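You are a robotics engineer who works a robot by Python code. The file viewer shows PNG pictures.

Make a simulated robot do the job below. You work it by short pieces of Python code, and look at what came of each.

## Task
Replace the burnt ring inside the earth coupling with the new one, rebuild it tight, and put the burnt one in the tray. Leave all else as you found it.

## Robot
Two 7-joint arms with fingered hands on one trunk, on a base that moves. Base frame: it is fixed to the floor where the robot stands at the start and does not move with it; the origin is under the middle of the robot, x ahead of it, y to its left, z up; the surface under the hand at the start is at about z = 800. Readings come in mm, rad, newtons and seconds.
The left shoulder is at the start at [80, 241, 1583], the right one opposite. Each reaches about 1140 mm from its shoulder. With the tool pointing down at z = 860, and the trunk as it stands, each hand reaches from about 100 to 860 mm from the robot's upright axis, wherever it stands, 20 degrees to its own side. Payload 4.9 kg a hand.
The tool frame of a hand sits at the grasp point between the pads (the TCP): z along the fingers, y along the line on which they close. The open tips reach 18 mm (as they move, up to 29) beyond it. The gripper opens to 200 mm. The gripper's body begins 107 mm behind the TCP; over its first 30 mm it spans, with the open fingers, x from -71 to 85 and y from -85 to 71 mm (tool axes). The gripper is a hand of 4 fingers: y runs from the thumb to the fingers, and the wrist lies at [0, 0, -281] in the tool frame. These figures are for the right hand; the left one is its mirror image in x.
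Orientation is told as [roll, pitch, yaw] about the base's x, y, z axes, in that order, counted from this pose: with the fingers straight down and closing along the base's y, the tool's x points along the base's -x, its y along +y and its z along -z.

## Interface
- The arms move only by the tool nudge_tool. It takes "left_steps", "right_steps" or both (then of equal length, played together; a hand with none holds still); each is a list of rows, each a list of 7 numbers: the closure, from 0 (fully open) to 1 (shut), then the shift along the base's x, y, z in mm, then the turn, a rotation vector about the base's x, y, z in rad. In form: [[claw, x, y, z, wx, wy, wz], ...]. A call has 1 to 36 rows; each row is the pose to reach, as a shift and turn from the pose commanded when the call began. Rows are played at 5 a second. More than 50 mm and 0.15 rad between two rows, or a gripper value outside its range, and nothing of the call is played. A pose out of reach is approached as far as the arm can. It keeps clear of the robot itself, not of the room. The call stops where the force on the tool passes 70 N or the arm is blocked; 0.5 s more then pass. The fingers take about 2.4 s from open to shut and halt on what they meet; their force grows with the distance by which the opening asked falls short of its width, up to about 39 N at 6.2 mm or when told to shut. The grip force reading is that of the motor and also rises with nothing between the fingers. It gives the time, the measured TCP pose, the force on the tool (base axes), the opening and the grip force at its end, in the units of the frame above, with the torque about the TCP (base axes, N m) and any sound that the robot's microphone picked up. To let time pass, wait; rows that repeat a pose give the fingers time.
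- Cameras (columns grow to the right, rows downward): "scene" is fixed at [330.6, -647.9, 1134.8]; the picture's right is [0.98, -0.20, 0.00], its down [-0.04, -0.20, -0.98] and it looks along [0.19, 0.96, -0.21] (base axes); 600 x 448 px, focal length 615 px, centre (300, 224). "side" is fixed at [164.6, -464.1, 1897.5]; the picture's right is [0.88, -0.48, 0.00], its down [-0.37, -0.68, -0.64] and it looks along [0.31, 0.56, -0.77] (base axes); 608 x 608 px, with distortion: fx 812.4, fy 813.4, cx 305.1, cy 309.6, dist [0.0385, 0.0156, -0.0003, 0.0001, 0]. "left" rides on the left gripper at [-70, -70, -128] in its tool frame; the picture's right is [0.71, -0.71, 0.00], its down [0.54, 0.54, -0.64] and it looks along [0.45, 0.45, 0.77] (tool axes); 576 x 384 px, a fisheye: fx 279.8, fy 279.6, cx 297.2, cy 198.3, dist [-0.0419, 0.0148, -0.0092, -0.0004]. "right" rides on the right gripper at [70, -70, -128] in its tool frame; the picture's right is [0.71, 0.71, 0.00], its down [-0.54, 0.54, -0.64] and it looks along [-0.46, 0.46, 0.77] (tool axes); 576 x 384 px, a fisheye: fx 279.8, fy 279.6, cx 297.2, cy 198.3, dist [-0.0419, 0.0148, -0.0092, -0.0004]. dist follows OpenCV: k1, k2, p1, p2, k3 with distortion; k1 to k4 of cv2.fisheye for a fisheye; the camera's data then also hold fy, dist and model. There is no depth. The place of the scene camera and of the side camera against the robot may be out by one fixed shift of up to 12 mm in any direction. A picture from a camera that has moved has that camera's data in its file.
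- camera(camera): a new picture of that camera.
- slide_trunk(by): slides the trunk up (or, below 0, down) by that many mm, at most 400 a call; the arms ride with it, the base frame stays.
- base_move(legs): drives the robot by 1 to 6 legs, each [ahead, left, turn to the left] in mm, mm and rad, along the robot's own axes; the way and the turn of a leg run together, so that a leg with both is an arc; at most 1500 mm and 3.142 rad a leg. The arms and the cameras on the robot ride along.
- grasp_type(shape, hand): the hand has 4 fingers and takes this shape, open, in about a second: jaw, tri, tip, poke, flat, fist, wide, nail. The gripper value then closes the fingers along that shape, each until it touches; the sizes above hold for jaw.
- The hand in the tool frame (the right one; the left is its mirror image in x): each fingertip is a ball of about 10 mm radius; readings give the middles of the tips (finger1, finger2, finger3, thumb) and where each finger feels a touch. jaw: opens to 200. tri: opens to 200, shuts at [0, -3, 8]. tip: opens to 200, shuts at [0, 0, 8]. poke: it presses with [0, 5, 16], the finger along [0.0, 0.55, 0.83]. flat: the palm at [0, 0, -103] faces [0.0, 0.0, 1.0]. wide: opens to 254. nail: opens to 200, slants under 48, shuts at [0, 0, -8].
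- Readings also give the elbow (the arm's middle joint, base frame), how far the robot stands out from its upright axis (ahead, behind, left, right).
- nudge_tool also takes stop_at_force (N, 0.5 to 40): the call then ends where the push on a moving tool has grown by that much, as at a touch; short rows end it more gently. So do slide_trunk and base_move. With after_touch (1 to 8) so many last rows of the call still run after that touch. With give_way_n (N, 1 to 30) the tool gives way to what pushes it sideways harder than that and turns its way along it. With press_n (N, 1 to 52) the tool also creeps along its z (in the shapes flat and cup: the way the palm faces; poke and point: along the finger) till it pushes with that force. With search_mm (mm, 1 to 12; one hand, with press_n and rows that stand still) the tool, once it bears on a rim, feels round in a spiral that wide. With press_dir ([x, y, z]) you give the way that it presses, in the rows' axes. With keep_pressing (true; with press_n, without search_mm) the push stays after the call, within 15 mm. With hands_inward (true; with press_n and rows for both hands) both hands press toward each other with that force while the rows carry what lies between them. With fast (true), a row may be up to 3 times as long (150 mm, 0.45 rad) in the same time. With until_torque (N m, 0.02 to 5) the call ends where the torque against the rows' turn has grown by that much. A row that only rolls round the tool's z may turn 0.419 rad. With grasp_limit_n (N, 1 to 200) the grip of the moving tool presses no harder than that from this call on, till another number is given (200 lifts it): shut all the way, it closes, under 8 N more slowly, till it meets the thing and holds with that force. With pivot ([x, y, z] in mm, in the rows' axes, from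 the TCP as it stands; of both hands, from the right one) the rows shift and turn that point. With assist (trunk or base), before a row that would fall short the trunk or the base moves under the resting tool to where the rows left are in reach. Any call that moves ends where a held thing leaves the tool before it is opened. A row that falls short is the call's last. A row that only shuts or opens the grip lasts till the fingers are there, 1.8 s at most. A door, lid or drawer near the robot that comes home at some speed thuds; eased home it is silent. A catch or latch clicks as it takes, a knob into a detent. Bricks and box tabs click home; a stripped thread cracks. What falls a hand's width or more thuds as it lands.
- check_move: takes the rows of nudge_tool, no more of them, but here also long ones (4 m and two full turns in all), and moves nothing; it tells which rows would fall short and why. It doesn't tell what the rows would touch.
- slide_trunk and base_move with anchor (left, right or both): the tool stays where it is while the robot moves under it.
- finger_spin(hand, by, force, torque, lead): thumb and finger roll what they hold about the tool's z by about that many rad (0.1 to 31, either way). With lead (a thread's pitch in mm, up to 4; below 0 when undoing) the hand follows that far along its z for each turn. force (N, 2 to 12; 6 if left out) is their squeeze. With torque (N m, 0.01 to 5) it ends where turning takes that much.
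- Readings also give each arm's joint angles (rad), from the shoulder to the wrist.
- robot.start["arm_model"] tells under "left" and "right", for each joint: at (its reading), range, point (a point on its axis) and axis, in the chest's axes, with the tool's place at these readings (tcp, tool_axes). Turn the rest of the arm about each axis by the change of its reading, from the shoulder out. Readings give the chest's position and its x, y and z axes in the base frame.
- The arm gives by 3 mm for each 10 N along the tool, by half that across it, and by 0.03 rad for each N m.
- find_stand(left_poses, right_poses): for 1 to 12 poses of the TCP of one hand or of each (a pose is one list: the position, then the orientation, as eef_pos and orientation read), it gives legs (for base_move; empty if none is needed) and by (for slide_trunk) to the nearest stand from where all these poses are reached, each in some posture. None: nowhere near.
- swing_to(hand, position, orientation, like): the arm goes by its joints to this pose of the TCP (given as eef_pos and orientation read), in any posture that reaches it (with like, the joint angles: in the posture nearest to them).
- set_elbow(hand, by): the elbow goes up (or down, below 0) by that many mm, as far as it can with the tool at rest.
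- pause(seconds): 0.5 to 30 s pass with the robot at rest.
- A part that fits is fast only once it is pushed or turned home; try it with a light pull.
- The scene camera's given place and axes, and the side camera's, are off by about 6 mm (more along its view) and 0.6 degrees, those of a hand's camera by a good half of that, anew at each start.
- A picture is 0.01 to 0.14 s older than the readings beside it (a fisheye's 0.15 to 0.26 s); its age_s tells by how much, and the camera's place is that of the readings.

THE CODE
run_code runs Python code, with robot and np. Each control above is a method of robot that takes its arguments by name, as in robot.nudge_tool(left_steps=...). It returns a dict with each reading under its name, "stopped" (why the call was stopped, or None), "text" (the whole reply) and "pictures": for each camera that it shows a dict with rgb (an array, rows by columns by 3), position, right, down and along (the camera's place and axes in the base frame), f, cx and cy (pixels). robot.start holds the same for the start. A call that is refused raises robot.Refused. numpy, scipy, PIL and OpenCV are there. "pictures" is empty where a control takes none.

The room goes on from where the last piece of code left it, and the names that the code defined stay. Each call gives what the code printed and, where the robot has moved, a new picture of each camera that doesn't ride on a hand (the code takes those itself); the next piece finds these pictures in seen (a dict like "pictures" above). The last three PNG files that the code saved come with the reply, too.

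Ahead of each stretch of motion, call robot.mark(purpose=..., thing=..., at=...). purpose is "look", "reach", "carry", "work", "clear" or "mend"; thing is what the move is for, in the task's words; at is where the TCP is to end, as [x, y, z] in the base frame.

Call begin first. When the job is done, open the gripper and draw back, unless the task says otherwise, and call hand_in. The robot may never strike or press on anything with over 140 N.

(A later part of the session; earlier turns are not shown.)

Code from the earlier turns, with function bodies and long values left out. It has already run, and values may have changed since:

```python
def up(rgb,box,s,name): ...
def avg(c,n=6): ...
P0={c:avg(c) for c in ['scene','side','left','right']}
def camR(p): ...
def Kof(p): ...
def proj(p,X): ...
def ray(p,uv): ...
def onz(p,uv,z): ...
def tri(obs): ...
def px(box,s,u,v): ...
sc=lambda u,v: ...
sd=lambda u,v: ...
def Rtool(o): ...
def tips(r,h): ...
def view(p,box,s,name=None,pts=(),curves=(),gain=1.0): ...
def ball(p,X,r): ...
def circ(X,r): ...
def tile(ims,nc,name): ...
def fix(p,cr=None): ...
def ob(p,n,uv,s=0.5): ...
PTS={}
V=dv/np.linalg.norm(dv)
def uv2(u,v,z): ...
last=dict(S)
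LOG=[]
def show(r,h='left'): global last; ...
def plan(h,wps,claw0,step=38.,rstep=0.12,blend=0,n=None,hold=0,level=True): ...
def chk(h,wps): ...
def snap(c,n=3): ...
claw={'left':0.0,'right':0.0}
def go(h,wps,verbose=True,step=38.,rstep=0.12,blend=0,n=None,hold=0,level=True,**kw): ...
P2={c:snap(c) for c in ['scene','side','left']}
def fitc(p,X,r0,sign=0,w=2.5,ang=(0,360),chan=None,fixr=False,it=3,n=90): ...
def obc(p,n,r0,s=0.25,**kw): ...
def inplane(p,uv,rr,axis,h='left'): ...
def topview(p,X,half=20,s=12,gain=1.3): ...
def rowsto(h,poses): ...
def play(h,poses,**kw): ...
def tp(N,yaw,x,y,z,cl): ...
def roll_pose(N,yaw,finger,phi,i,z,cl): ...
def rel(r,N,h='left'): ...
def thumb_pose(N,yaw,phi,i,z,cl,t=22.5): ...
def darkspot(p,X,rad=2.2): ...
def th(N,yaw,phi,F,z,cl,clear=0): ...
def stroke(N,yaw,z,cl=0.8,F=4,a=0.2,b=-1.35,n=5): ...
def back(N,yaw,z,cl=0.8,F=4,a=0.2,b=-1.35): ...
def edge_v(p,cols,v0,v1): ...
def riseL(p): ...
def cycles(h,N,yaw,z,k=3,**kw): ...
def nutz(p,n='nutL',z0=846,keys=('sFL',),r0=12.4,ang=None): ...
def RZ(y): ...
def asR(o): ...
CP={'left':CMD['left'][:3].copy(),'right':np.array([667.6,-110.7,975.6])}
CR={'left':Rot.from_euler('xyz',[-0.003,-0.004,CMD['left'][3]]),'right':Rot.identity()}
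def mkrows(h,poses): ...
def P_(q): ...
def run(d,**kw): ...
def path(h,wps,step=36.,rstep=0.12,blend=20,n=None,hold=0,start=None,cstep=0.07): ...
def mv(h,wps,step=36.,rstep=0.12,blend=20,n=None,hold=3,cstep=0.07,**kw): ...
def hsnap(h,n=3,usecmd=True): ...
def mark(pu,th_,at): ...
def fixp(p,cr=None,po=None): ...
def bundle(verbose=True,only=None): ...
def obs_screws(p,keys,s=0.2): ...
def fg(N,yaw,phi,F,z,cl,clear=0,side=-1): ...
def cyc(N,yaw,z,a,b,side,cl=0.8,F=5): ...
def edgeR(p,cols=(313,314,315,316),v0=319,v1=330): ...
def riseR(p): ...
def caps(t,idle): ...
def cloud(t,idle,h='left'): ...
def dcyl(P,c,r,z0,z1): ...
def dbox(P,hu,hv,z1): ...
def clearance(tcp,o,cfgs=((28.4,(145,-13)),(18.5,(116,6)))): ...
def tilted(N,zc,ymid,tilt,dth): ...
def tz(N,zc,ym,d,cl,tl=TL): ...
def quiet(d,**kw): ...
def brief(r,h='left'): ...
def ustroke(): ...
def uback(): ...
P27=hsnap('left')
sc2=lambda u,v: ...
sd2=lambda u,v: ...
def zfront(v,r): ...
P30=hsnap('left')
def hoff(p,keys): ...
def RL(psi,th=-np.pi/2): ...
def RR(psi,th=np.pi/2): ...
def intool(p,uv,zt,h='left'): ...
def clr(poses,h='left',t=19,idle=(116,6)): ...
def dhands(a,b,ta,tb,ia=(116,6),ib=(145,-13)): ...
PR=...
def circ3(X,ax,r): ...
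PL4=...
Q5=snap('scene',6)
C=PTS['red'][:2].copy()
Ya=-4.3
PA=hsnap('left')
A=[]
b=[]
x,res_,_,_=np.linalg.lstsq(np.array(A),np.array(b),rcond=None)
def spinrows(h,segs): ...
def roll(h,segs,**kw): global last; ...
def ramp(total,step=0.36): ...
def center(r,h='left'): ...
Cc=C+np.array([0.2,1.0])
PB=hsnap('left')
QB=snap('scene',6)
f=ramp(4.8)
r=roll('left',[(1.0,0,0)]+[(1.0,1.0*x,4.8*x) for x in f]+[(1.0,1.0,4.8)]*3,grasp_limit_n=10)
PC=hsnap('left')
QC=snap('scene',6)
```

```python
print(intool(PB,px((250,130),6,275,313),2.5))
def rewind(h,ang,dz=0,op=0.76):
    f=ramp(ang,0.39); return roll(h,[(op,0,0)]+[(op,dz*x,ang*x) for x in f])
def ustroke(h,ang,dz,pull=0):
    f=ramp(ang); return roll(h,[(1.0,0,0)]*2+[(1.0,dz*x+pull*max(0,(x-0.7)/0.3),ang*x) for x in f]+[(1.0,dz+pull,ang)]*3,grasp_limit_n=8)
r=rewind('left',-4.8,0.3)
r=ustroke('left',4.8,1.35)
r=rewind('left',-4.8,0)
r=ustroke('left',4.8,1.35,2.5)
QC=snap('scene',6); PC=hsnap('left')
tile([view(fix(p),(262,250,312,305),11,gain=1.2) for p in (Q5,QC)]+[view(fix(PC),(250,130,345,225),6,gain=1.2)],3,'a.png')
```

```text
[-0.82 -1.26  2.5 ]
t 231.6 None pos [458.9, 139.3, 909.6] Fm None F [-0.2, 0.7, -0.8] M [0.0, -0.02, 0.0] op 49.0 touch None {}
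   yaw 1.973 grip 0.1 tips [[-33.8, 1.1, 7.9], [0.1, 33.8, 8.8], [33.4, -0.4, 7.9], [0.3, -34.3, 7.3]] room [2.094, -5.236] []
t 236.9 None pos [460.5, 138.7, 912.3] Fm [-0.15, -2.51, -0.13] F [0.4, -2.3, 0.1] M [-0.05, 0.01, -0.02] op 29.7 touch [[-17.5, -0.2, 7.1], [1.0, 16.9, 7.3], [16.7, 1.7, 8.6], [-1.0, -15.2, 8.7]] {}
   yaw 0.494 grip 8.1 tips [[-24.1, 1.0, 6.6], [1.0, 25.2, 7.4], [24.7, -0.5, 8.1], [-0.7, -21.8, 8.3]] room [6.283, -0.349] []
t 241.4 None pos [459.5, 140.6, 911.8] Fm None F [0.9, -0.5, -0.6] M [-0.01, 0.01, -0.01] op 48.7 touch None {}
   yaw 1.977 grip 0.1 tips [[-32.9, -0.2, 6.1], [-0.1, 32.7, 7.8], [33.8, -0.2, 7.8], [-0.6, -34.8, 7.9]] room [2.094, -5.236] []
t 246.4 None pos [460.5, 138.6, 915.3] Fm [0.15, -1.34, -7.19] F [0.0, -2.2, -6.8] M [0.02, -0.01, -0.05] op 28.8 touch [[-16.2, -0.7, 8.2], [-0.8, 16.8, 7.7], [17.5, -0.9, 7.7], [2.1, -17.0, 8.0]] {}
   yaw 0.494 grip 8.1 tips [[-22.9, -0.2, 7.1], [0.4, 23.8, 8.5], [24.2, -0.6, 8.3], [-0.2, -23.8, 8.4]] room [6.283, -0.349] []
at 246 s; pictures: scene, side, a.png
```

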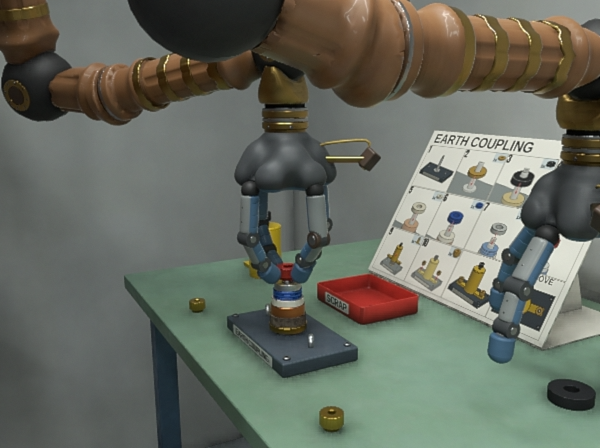

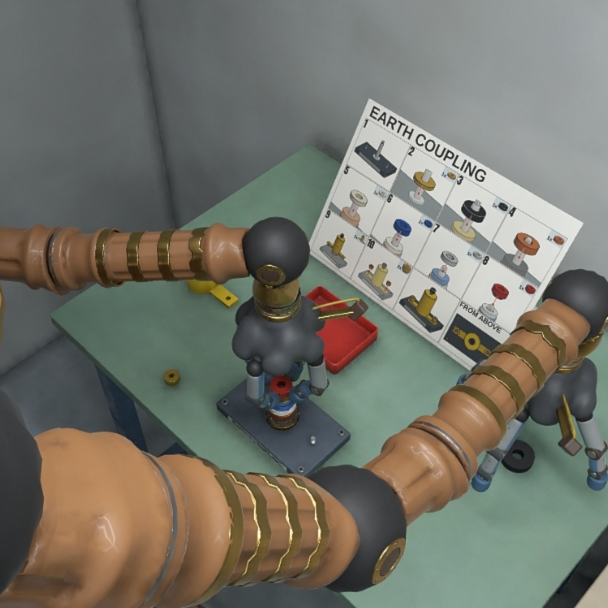

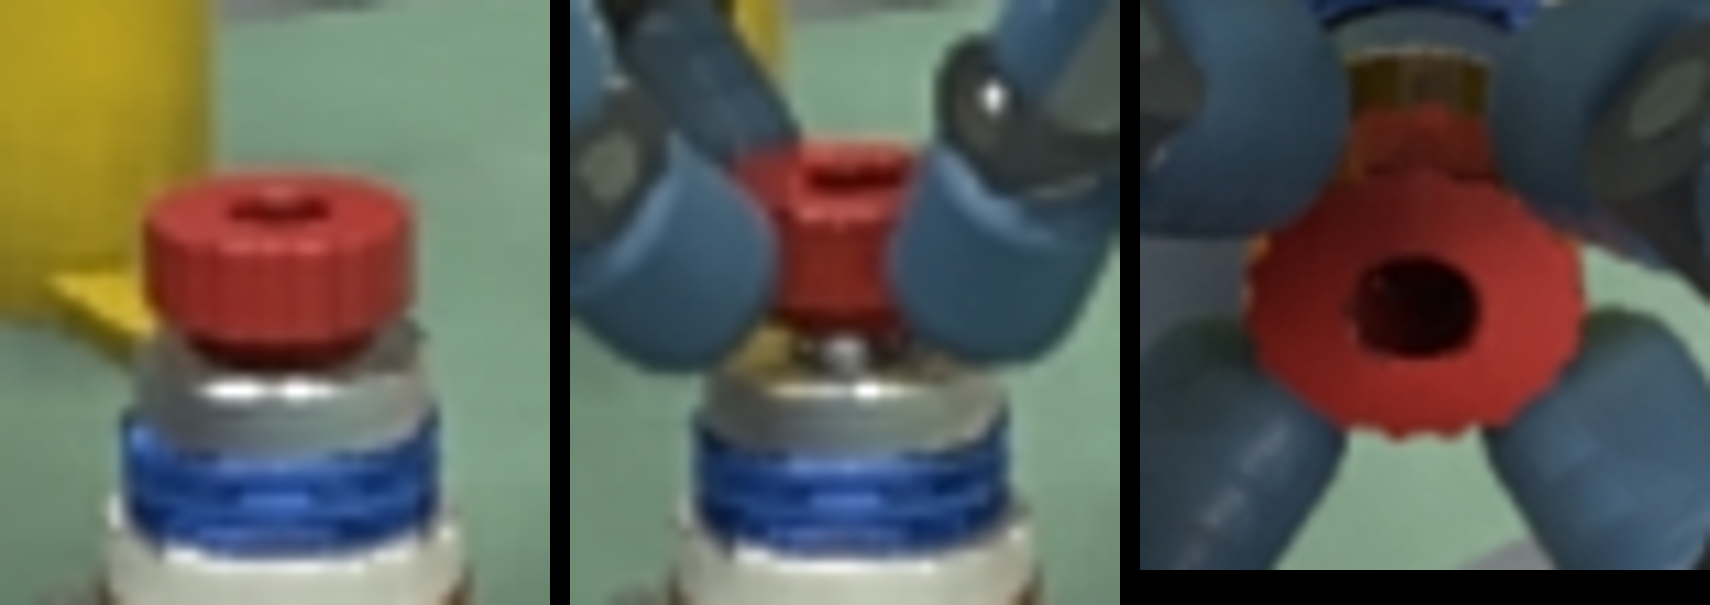

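```python
r=rewind('left',-4.8,-2.5)
r=ustroke('left',4.8,1.35,2.0)
QC=snap('scene',6)
tile([view(fix(p),(262,250,312,305),11,gain=1.2) for p in (Q5,QC)],2,'a.png')
```

```text
t 252.0 None pos [459.5, 140.4, 915.0] Fm None F [0.1, -0.4, 0.3] M [0.0, -0.01, -0.03] op 47.2 touch None {}
   yaw 1.975 grip 0.0 tips [[-34.3, -0.5, 9.5], [0.5, 33.9, 7.6], [32.7, -0.4, 8.0], [-0.3, -34.0, 8.1]] room [2.094, -5.236] []
t 256.9 None pos [460.3, 138.9, 915.1] Fm [-0.07, -1.13, -3.33] F [-0.4, 0.4, -3.7] M [-0.04, -0.03, -0.03] op 27.8 touch [[-16.6, -0.3, 7.3], [-0.1, 17.7, 7.8], [18.5, 2.4, 8.7], [0.0, -14.9, 7.5]] {}
   yaw 0.494 grip 7.9 tips [[-23.5, -0.1, 7.7], [-0.5, 24.2, 8.3], [23.9, -0.2, 9.1], [-0.1, -22.7, 7.6]] room [6.283, -0.349] []
at 257 s; pictures: scene, side, a.png
```

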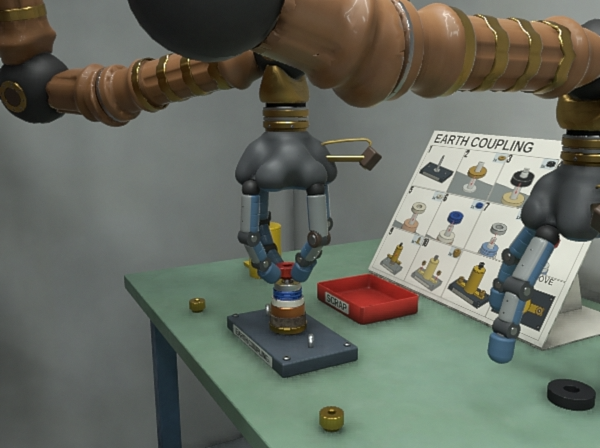

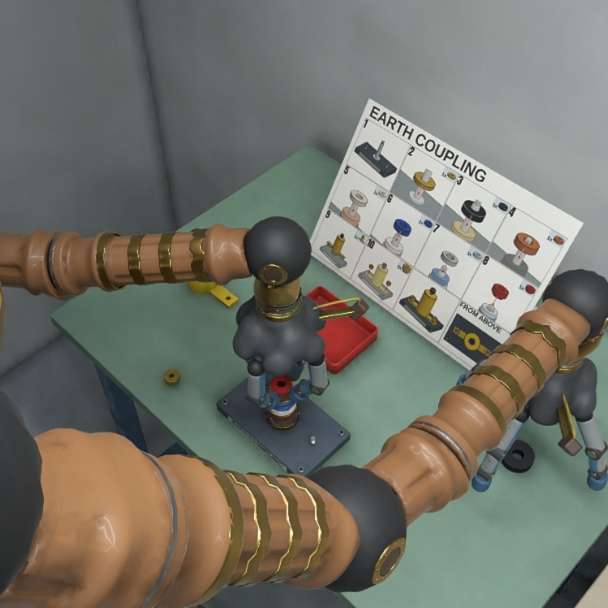

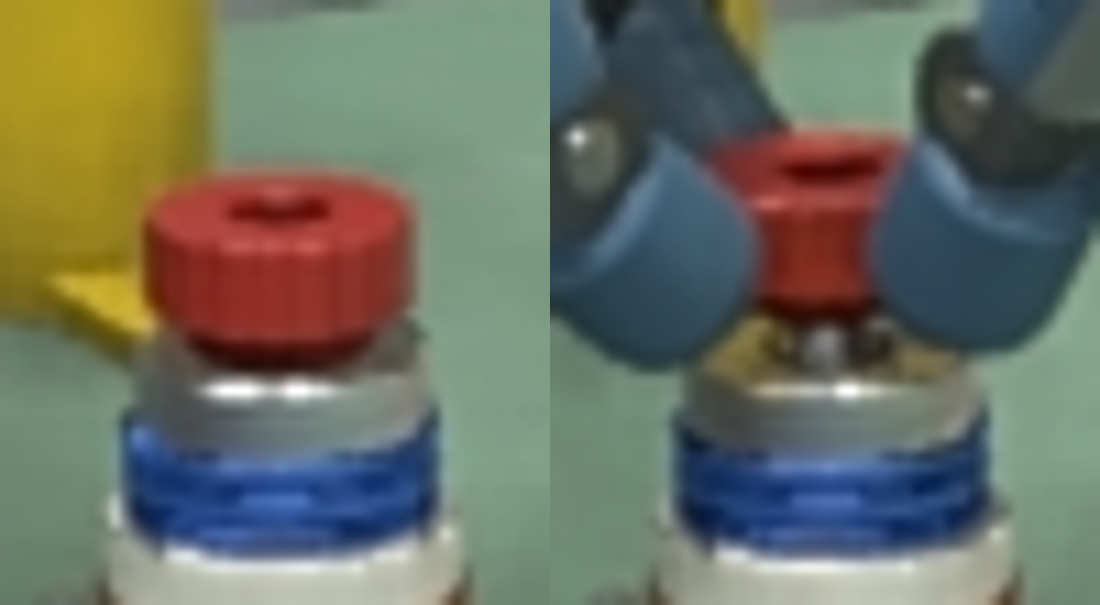

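```python
r=rewind('left',-4.8,-2.0)
r=ustroke('left',4.8,1.35,2.5)
QC=snap('scene',6)
tile([view(fix(p),(262,250,312,305),11,gain=1.2) for p in (Q5,QC)],2,'a.png')
```

```text
t 261.4 None pos [457.9, 138.7, 915.2] Fm None F [0.2, -0.5, 0.6] M [-0.01, 0.03, 0.01] op 49.0 touch None {}
   yaw 1.976 grip 0.1 tips [[-34.2, -0.2, 8.0], [0.4, 33.9, 7.9], [33.8, -0.9, 7.5], [0.1, -32.9, 7.8]] room [2.094, -5.236] []
t 266.5 None pos [459.4, 139.1, 919.0] Fm [-0.29, 0.33, 0.0] F [0.3, 0.8, -0.4] M [0.01, -0.01, -0.02] op 28.9 touch [[-15.7, -0.8, 8.2], [-0.3, 17.1, 8.1], [16.0, 0.1, 8.6], [0.2, -17.6, 8.5]] {}
   yaw 0.495 grip 6.0 tips [[-24.4, -1.0, 7.6], [0.4, 25.1, 8.5], [23.0, -0.8, 8.6], [-0.2, -24.0, 7.7]] room [6.283, -0.349] []
at 267 s; pictures: scene, side, a.png
```

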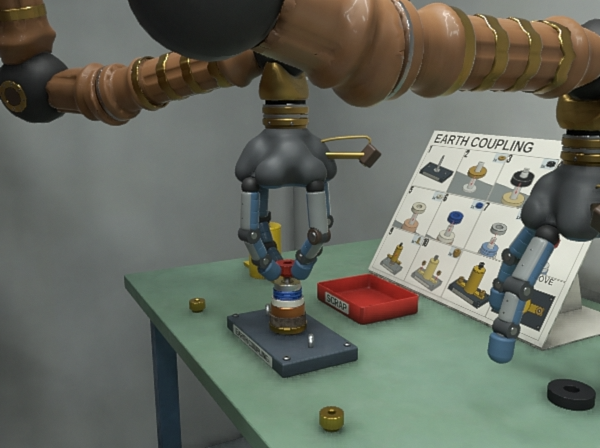

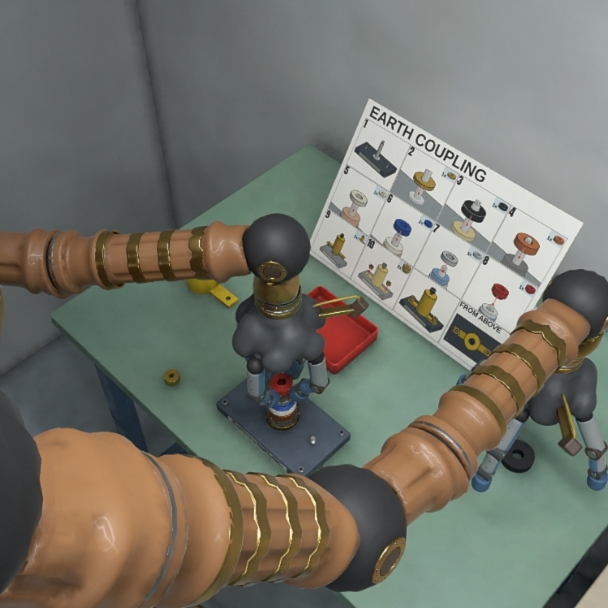

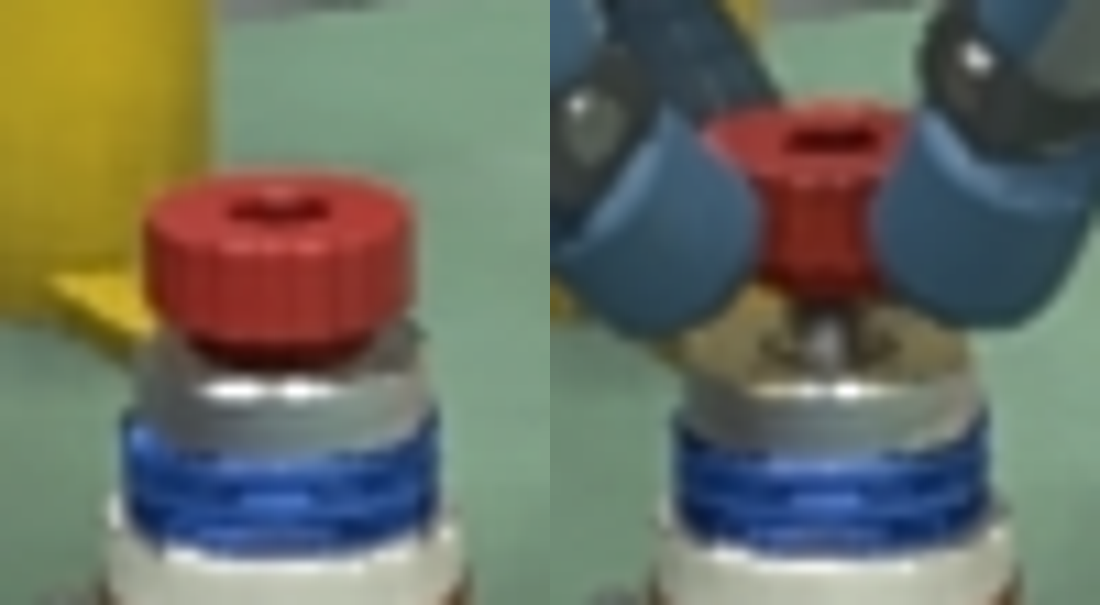

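```python
spotRed=uv2(-45,275,0)[:2]; YA=0.45
mark('carry','red nut: set it aside on the table',np.r_[spotRed,820])
p0=CP['left'].copy(); print(p0)
ps=path('left',[(np.r_[p0[:2],950],YA,1.0)],step=12)[:-1]
ps+=path('left',[(np.r_[p0[:2],958],YA,1.0),(np.r_[spotRed,930],YA,1.0),(np.r_[spotRed,832],YA,1.0)],start=ps[-1],blend=20)
print(len(ps),robot.check_move(left_steps=mkrows('left',ps))['text'].split('\n')[0])
r=run({'left':ps},grasp_limit_n=8)
r=run({'left':[(np.r_[spotRed,z],YA,1.0) for z in np.arange(829,813,-2.0)]},stop_at_force=2.5)
QD=snap('scene',8); SD=snap('side',8); PD=hsnap('left')
tile([view(fix(QD),(255,260,320,345),10,gain=1.2),view(fix(SD),(250,370,315,440),11,gain=1.2)],2,'a.png')
view(fix(PD),(220,110,380,260),5,'b.png',gain=1.3)
```

```text
[459.22 139.94 919.5 ]
17 every row is in reach
t 270.4 stopped None
 pos [337.5, 388.5, 831.7] ori [0.004, -0.002, 0.444] F [-0.2, -0.3, -0.6] M [-0.01, 0.03, 0.02]
 open 29.5 grip 5.6 tips [[-24.4, -1.0, 7.6], [0.4, 25.1, 8.5], [23.0, -0.8, 8.6], [-0.2, -24.0, 7.7]]
   left_touch : [[-16.9, -1.5, 7.6], [-0.6, 17.6, 8.2], [16.6, -0.7, 9.0], [-1.3, -17.3, 8.7]]
   left joints allow a turn about the tool's z of : [5.934, -0.349]
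 cmd [337.2  389.56 832.  ] [0.   0.   0.45] err [ 0.3  -1.06 -0.3 ] j [1.763, 0.998, -2.463, 1.951, 0.607, -1.152, 2.702]
t 272.3 stopped stopped in row 7 (left hand): the force on the tool changed by as much as was asked; the commanded pose now lies on the row's line, as far along as the tool got
 pos [337.0, 388.7, 820.6] ori [0.004, -0.002, 0.444] F [-0.1, 0.3, 0.8] M [-0.01, 0.0, 0.02]
 open 29.8 grip 5.7 tips [[-24.4, -1.0, 7.6], [0.4, 25.1, 8.5], [23.2, -0.2, 8.5], [-0.2, -24.0, 7.7]]
   left_touch : [[-17.1, -0.7, 8.6], [0.2, 16.7, 8.2], [15.9, -0.5, 9.6], [-1.2, -16.8, 8.5]]
   left joints allow a turn about the tool's z of : [5.934, -0.349]
   stopped in row 7 (left hand) : the force on the tool changed by as much as was asked; the commanded pose now lies on the row's line, as far along as the tool got
 cmd [337.2  389.56 820.6 ] [0.   0.   0.45] err [-0.2  -0.86  0.  ] j [1.763, 0.981, -2.471, 1.92, 0.599, -1.134, 2.695]
at 272 s; pictures: scene, side, a.png, b.png
```

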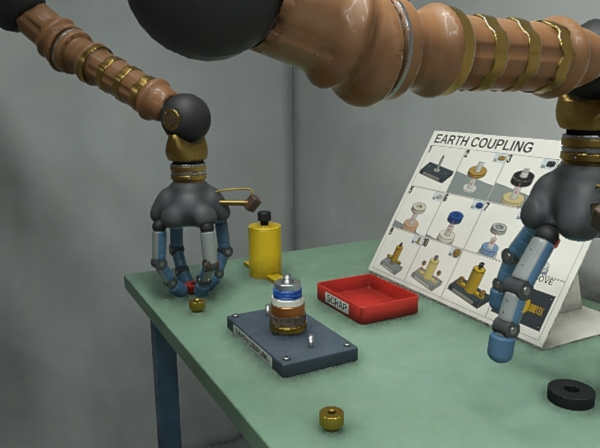

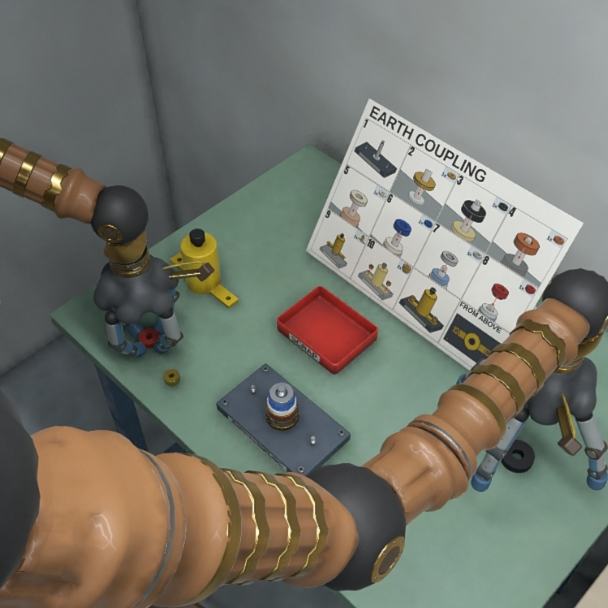

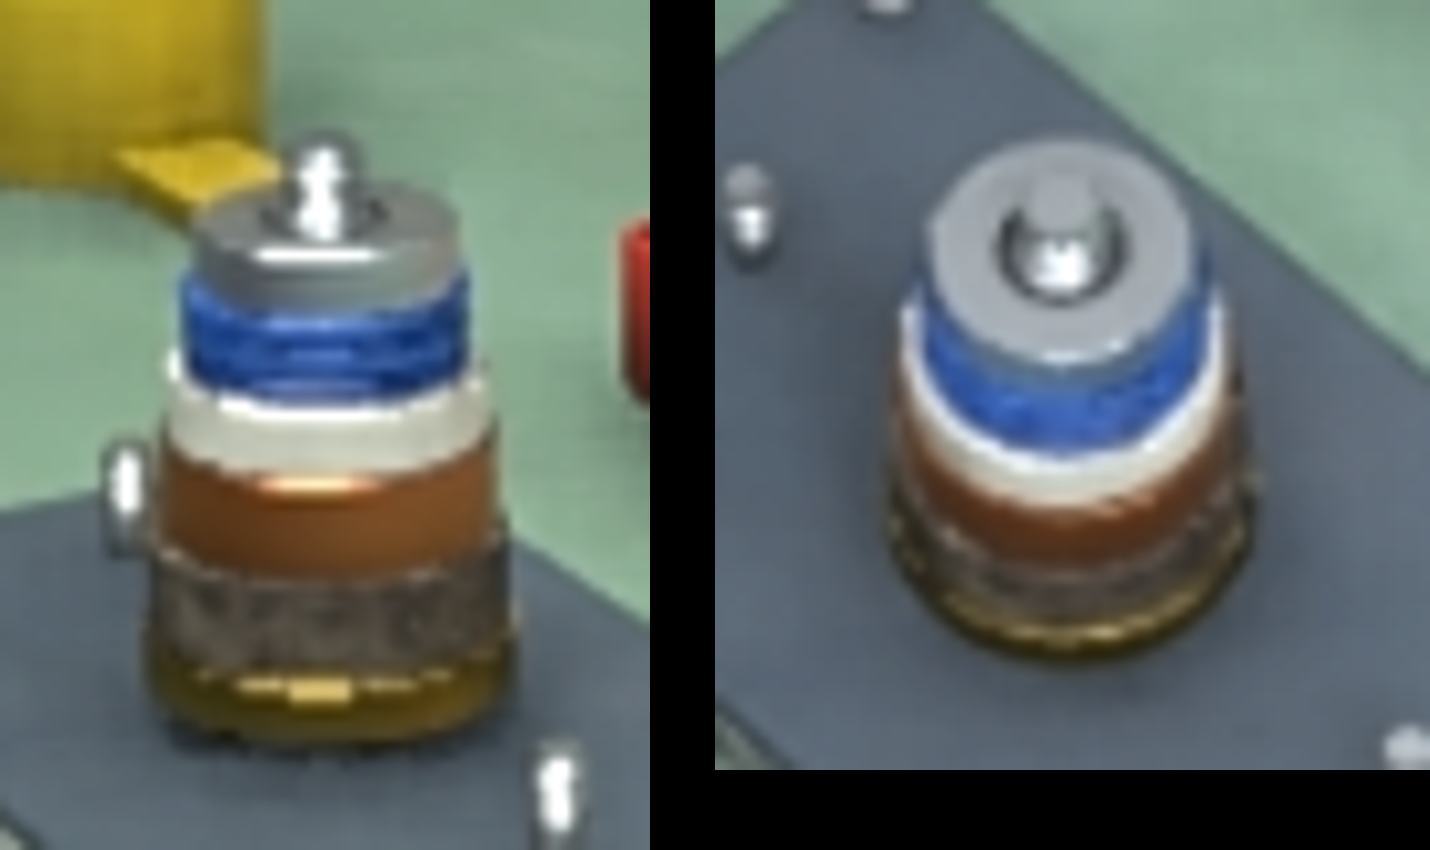

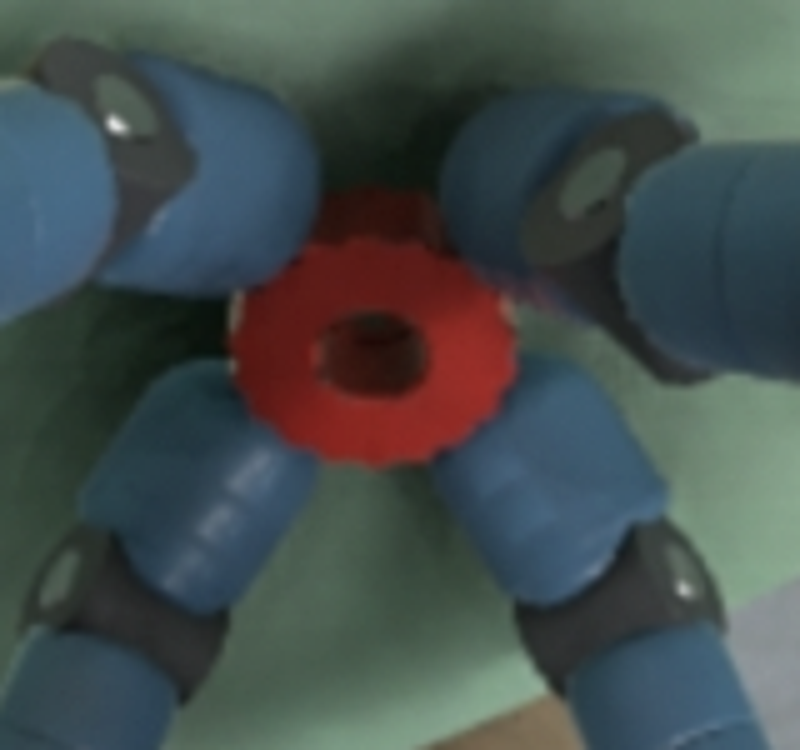

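```python
mark('clear','red nut',np.r_[spotRed,900])
r=quiet({'left':[(np.r_[spotRed,820.2],YA,1.0),(np.r_[spotRed,820.2],YA,0.76)]}); brief(r)
YK=-0.94; Cc=C+np.array([0.2,0.8])
mark('reach','copper ring, with the white, blue and grey rings on it',np.r_[C,863])
ps=path('left',[(np.r_[spotRed,900],YA-0.1,0.72),(np.r_[Cc+V*50,945],YK+0.2,0.68),(np.r_[Cc,935],YK,0.68),(np.r_[Cc,863.5],YK,0.68)],blend=20,hold=3)
t=robot.check_move(left_steps=mkrows('left',ps))['text'].split('\n')[0]; print(len(ps),t)
if t.startswith('every'):
    r=run({'left':ps})
    PE=hsnap('left'); QE=snap('scene',6)
    print(hoff(PE,['sNR','sFR']))
    view(fix(PE),(130,20,530,330),3,'b.png',curves=[circ(np.r_[C,891],18),circ(np.r_[C,860.2],22.8)],pts=[PTS[k] for k in ['sNR','sFL','sFR','sNL','studL','studR']],gain=1.2)
    view(fix(QE),(235,255,340,345),10,'a.png',pts=tips(r,'left'),gain=1.2)
```

```text
t 274.0 None pos [336.3, 388.1, 819.8] Fm None F [0.5, 0.5, 0.3] M [-0.04, -0.03, -0.01] op 51.0 touch None {}
20 every row is in reach
t 278.2 stopped None
 pos [460.0, 138.3, 861.9] ori [0.005, -0.006, -0.946] F [-0.3, 0.3, -1.0] M [-0.01, 0.01, -0.03]
 open 63.0 grip 0.0 tips [[-41.6, -0.3, 7.7], [0.4, 41.2, 7.7], [42.7, -0.4, 8.4], [0.4, -41.4, 8.2]]
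   left_mean force : [-0.1, -0.04, 0.0]
   right_mean force : [-0.1, 0.39, -0.13]
   left joints allow a turn about the tool's z of : [5.411, -1.745]
 cmd [459.22 139.74 863.5 ] [ 0.    0.   -0.94] err [ 0.78 -1.44 -1.6 ] j [0.881, 0.99, -2.239, 1.854, 0.763, -1.215, 1.957]
[('sNR', [-0.69, -0.15], -217), ('sFR', [-0.69, 0.0], -86)]
[0.69 0.08]
at 278 s; pictures: scene, side, b.png, a.png
```

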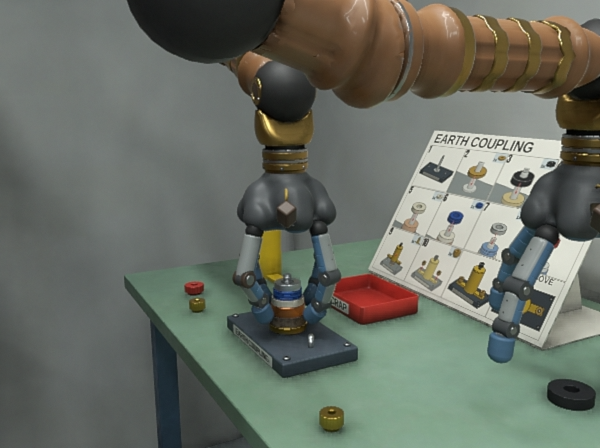

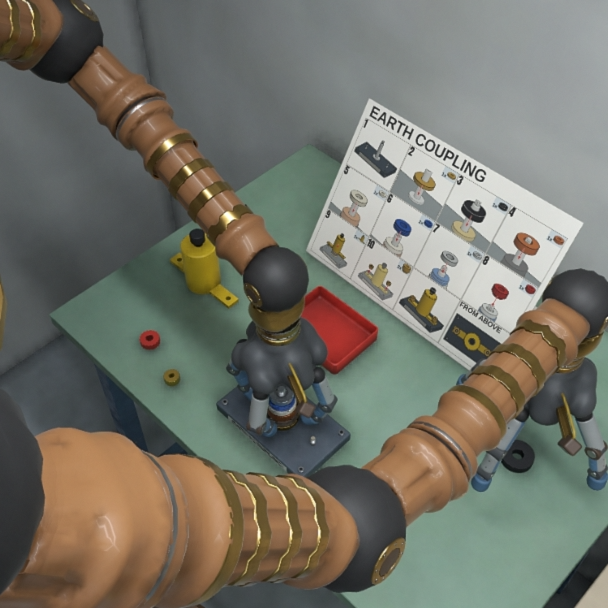

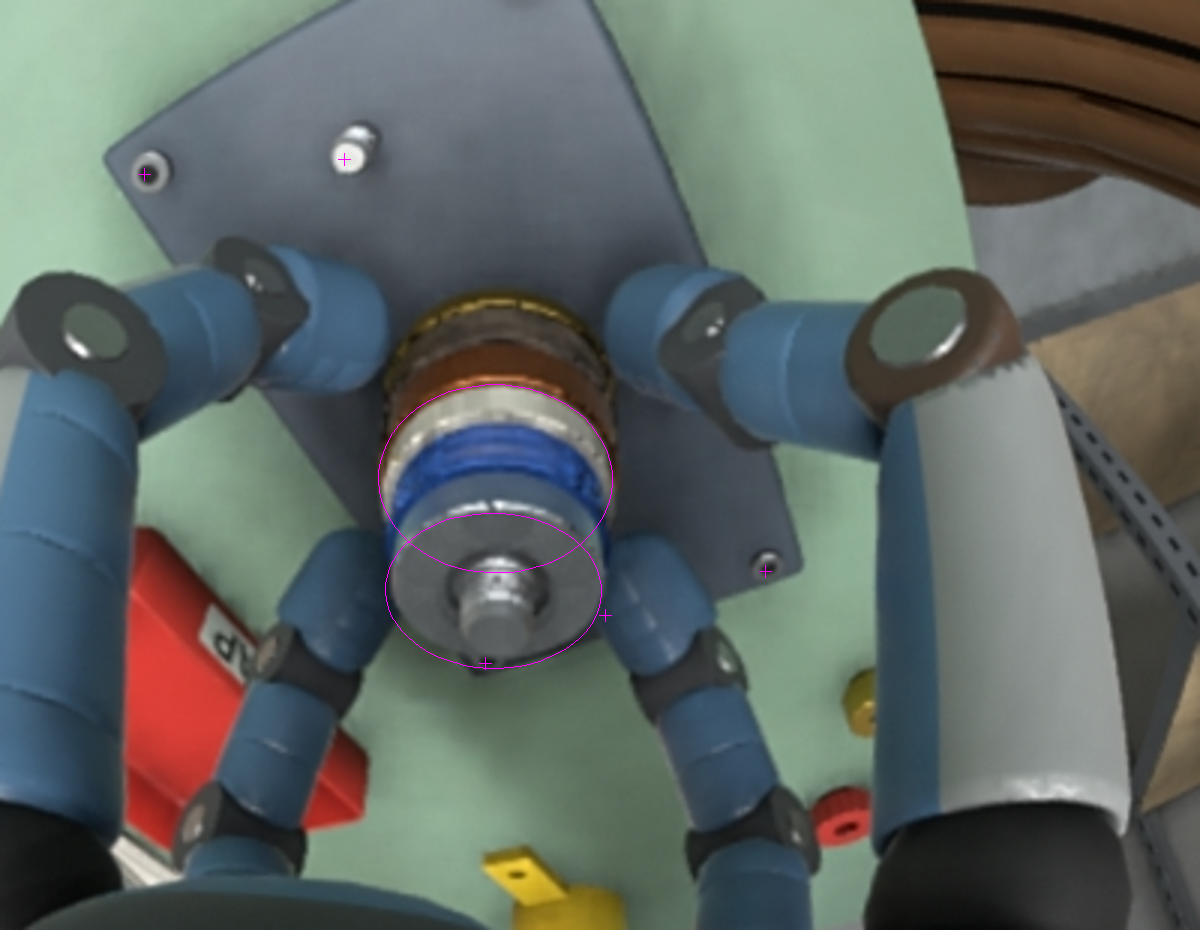

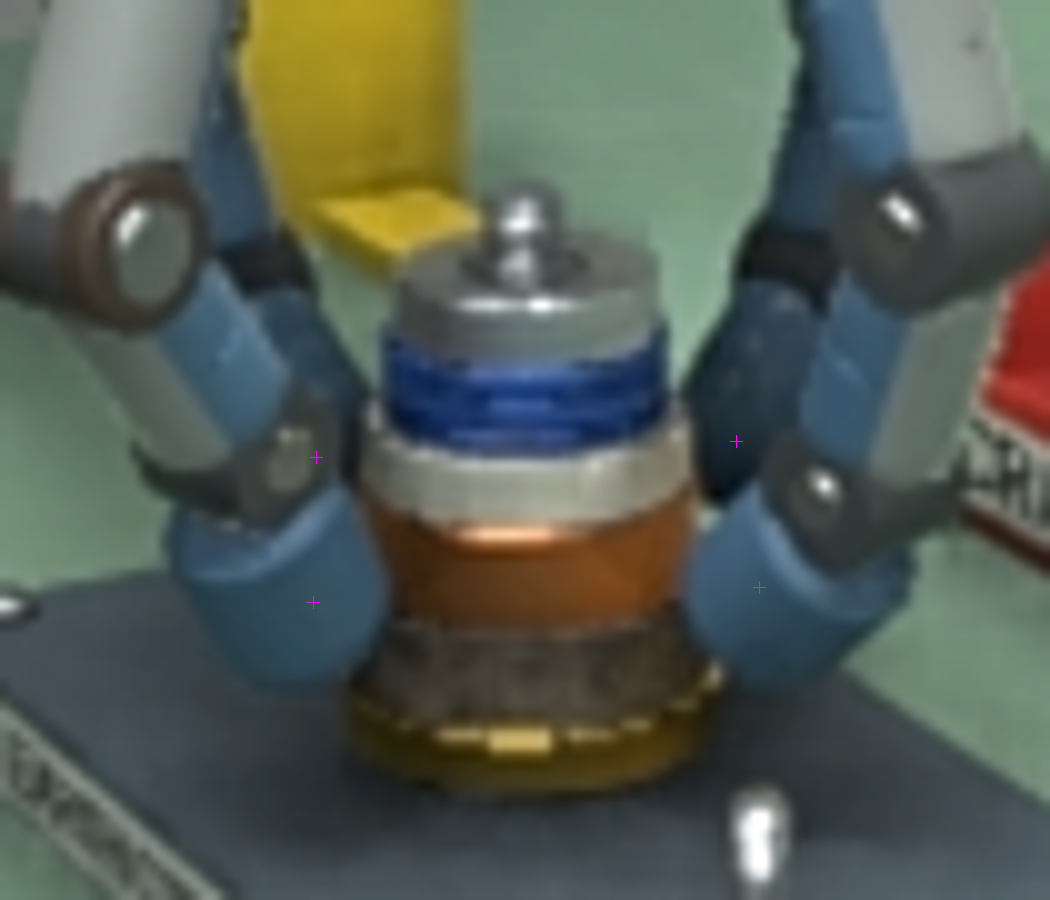

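```python
Cc=C+np.array([-0.3,0.5])
r=run({'left':[(np.r_[Cc,863.8],YK,0.71)]+[(np.r_[Cc,863.8],YK,1.0)]*9},grasp_limit_n=5); print(center(r))
PF=hsnap('left'); QF=snap('scene',6); RF=r
view(fix(PF),(220,90,380,260),5,'b.png',gain=1.2)
view(fix(QF),(235,255,340,345),10,'a.png',pts=tips(r,'left'),gain=1.2)
```

```text
t 281.2 stopped None
 pos [459.8, 138.0, 861.9] ori [0.005, -0.006, -0.946] F [1.2, -0.6, -0.5] M [-0.04, -0.04, -0.01]
 open 42.2 grip 4.8 tips [[-30.3, 0.6, 7.8], [0.3, 30.0, 7.8], [30.8, -0.7, 8.2], [0.5, -30.4, 8.7]]
   left_mean force : [0.25, -0.31, 0.04]
   left_touch : [[-23.4, 1.1, 7.5], [1.6, 22.4, 8.8], [23.0, 0.6, 8.6], [-0.9, -23.5, 8.4]]
   right_mean force : [-0.02, -0.02, 0.18]
   left joints allow a turn about the tool's z of : [5.411, -1.745]
 cmd [458.72 139.44 863.8 ] [ 0.    0.   -0.94] err [ 1.08 -1.44 -1.9 ] j [0.881, 0.99, -2.241, 1.854, 0.761, -1.215, 1.958]
[ 0.25 -0.2 ]
at 281 s; pictures: scene, side, b.png, a.png
```

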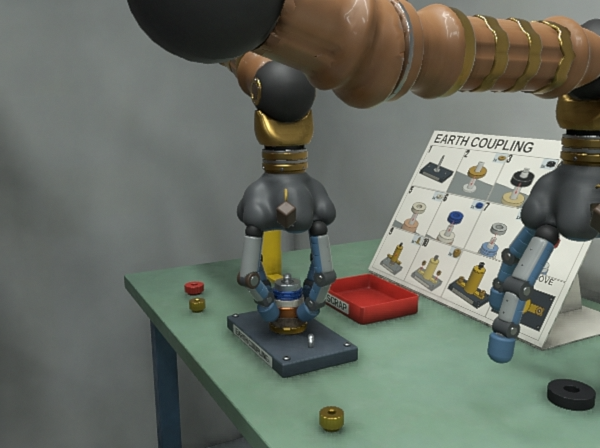

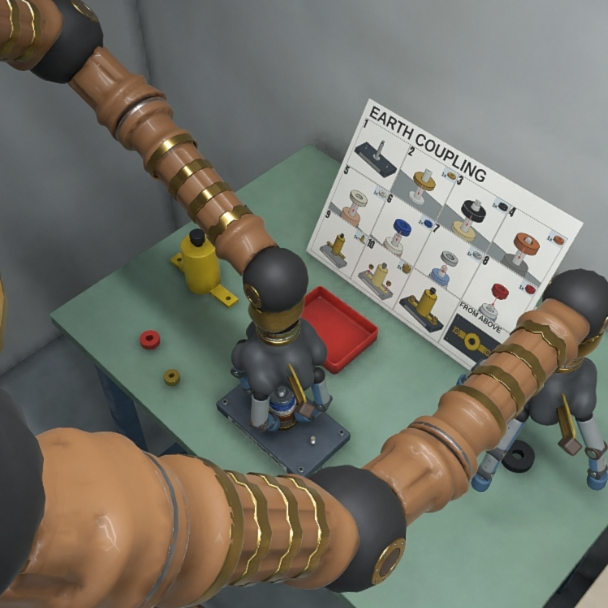

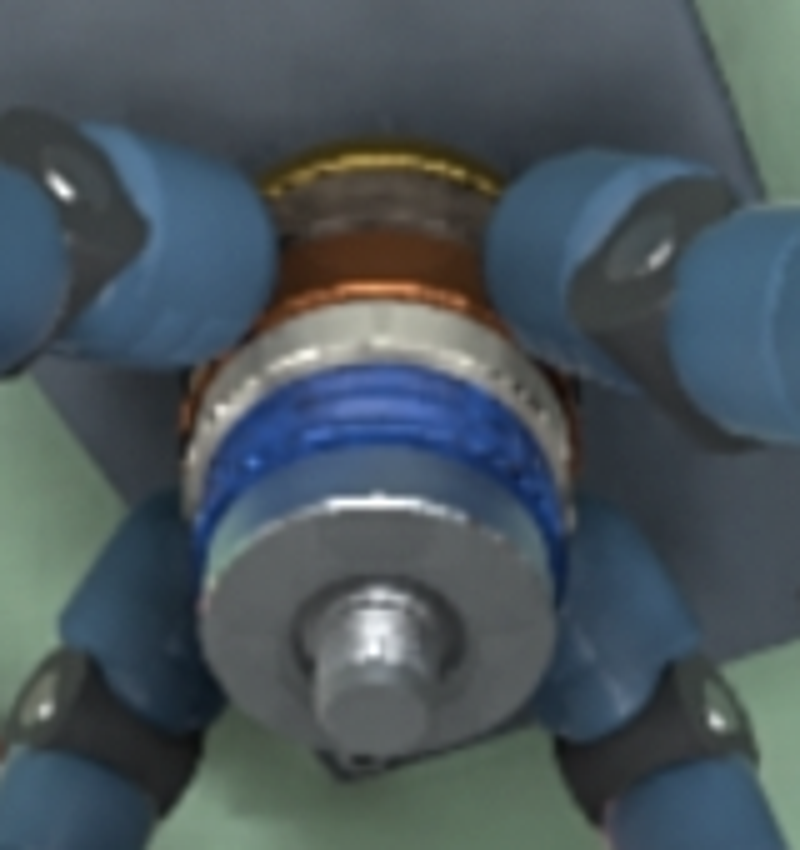

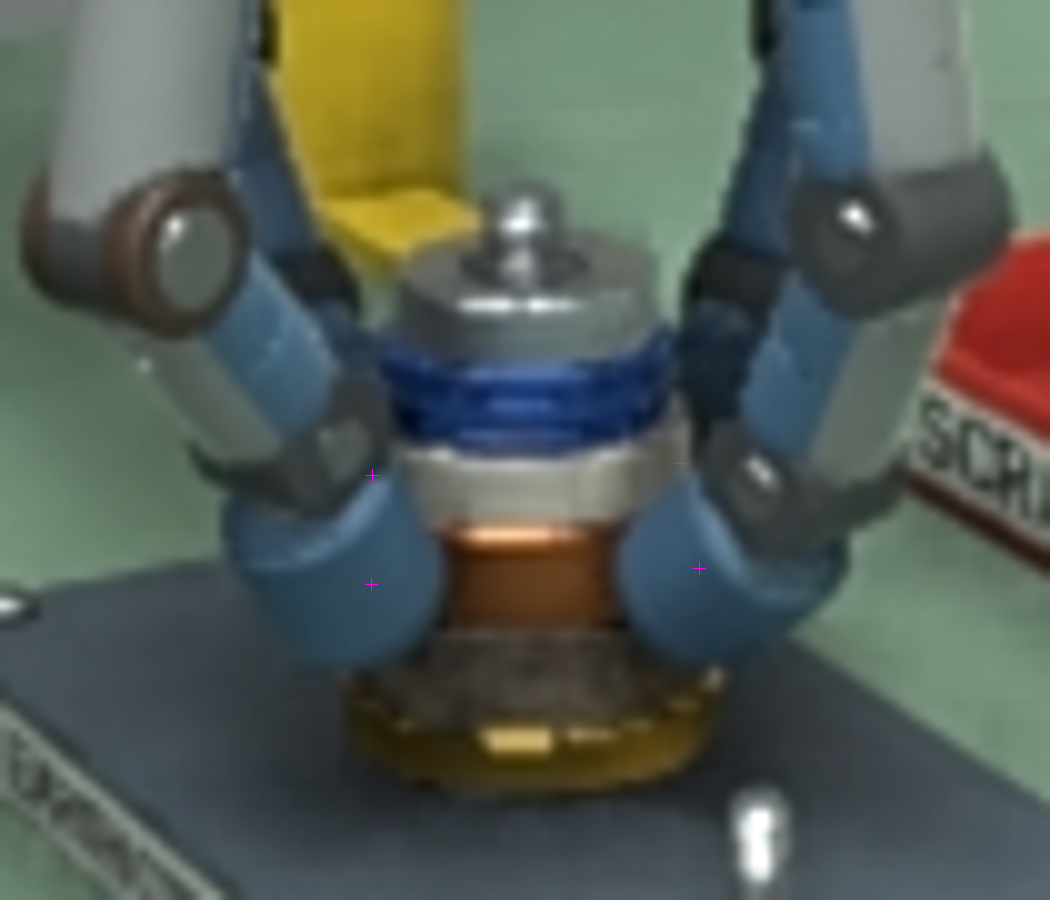

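```python
hold=uv2(-20,270,0)[:2]
mark('carry','the four upper rings: lift them off and hold them aside',np.r_[hold,945])
r=quiet({'left':[(np.r_[Cc,863.8],YK,1.0)]*2},grasp_limit_n=12); brief(r)
zs=[865,868,873,880,888,896,904,912,920,926,929,929,929,929]
r=run({'left':[(np.r_[Cc,z],YK,1.0) for z in zs]},stop_at_force=10); print(center(r)); RG=r
PG=hsnap('left'); QG=snap('scene',8); SG=snap('side',6)
view(fix(PG),(200,20,400,260),4,'b.png',gain=1.2)
view(fix(QG),(235,205,340,345),8,'a.png',gain=1.2)
```

```text
t 281.8 None pos [459.7, 138.2, 861.7] Fm [0.27, -0.25, 0.09] F [-0.2, 0.6, 0.3] M [0.0, 0.05, 0.0] op 41.6 touch [[-22.8, 0.7, 7.8], [1.2, 22.8, 7.4], [22.9, -0.6, 5.5], [-0.1, -23.4, 8.0]] {}
t 285.5 stopped None
 pos [458.5, 138.6, 927.6] ori [0.005, -0.006, -0.946] F [0.5, 1.0, -2.7] M [-0.02, -0.01, 0.02]
 open 41.7 grip 11.4 tips [[-30.3, 0.6, 7.8], [0.3, 30.0, 7.8], [30.0, -0.2, 7.4], [0.5, -30.4, 8.7]]
   left_mean force : [0.18, -0.35, -3.36]
   left_touch : [[-22.6, 1.4, 7.8], [1.2, 23.2, 8.0], [23.5, 0.3, 7.4], [-0.6, -23.4, 8.0]]
   right_mean force : [-0.18, -0.3, -0.18]
   left joints allow a turn about the tool's z of : [5.411, -1.92]
 cmd [458.72 139.44 929.  ] [ 0.    0.   -0.94] err [-0.22 -0.84 -1.4 ] j [0.904, 1.052, -2.183, 1.998, 0.813, -1.316, 1.988]
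[-0.15 -0.2 ]
at 286 s; pictures: scene, side, b.png, a.png
```

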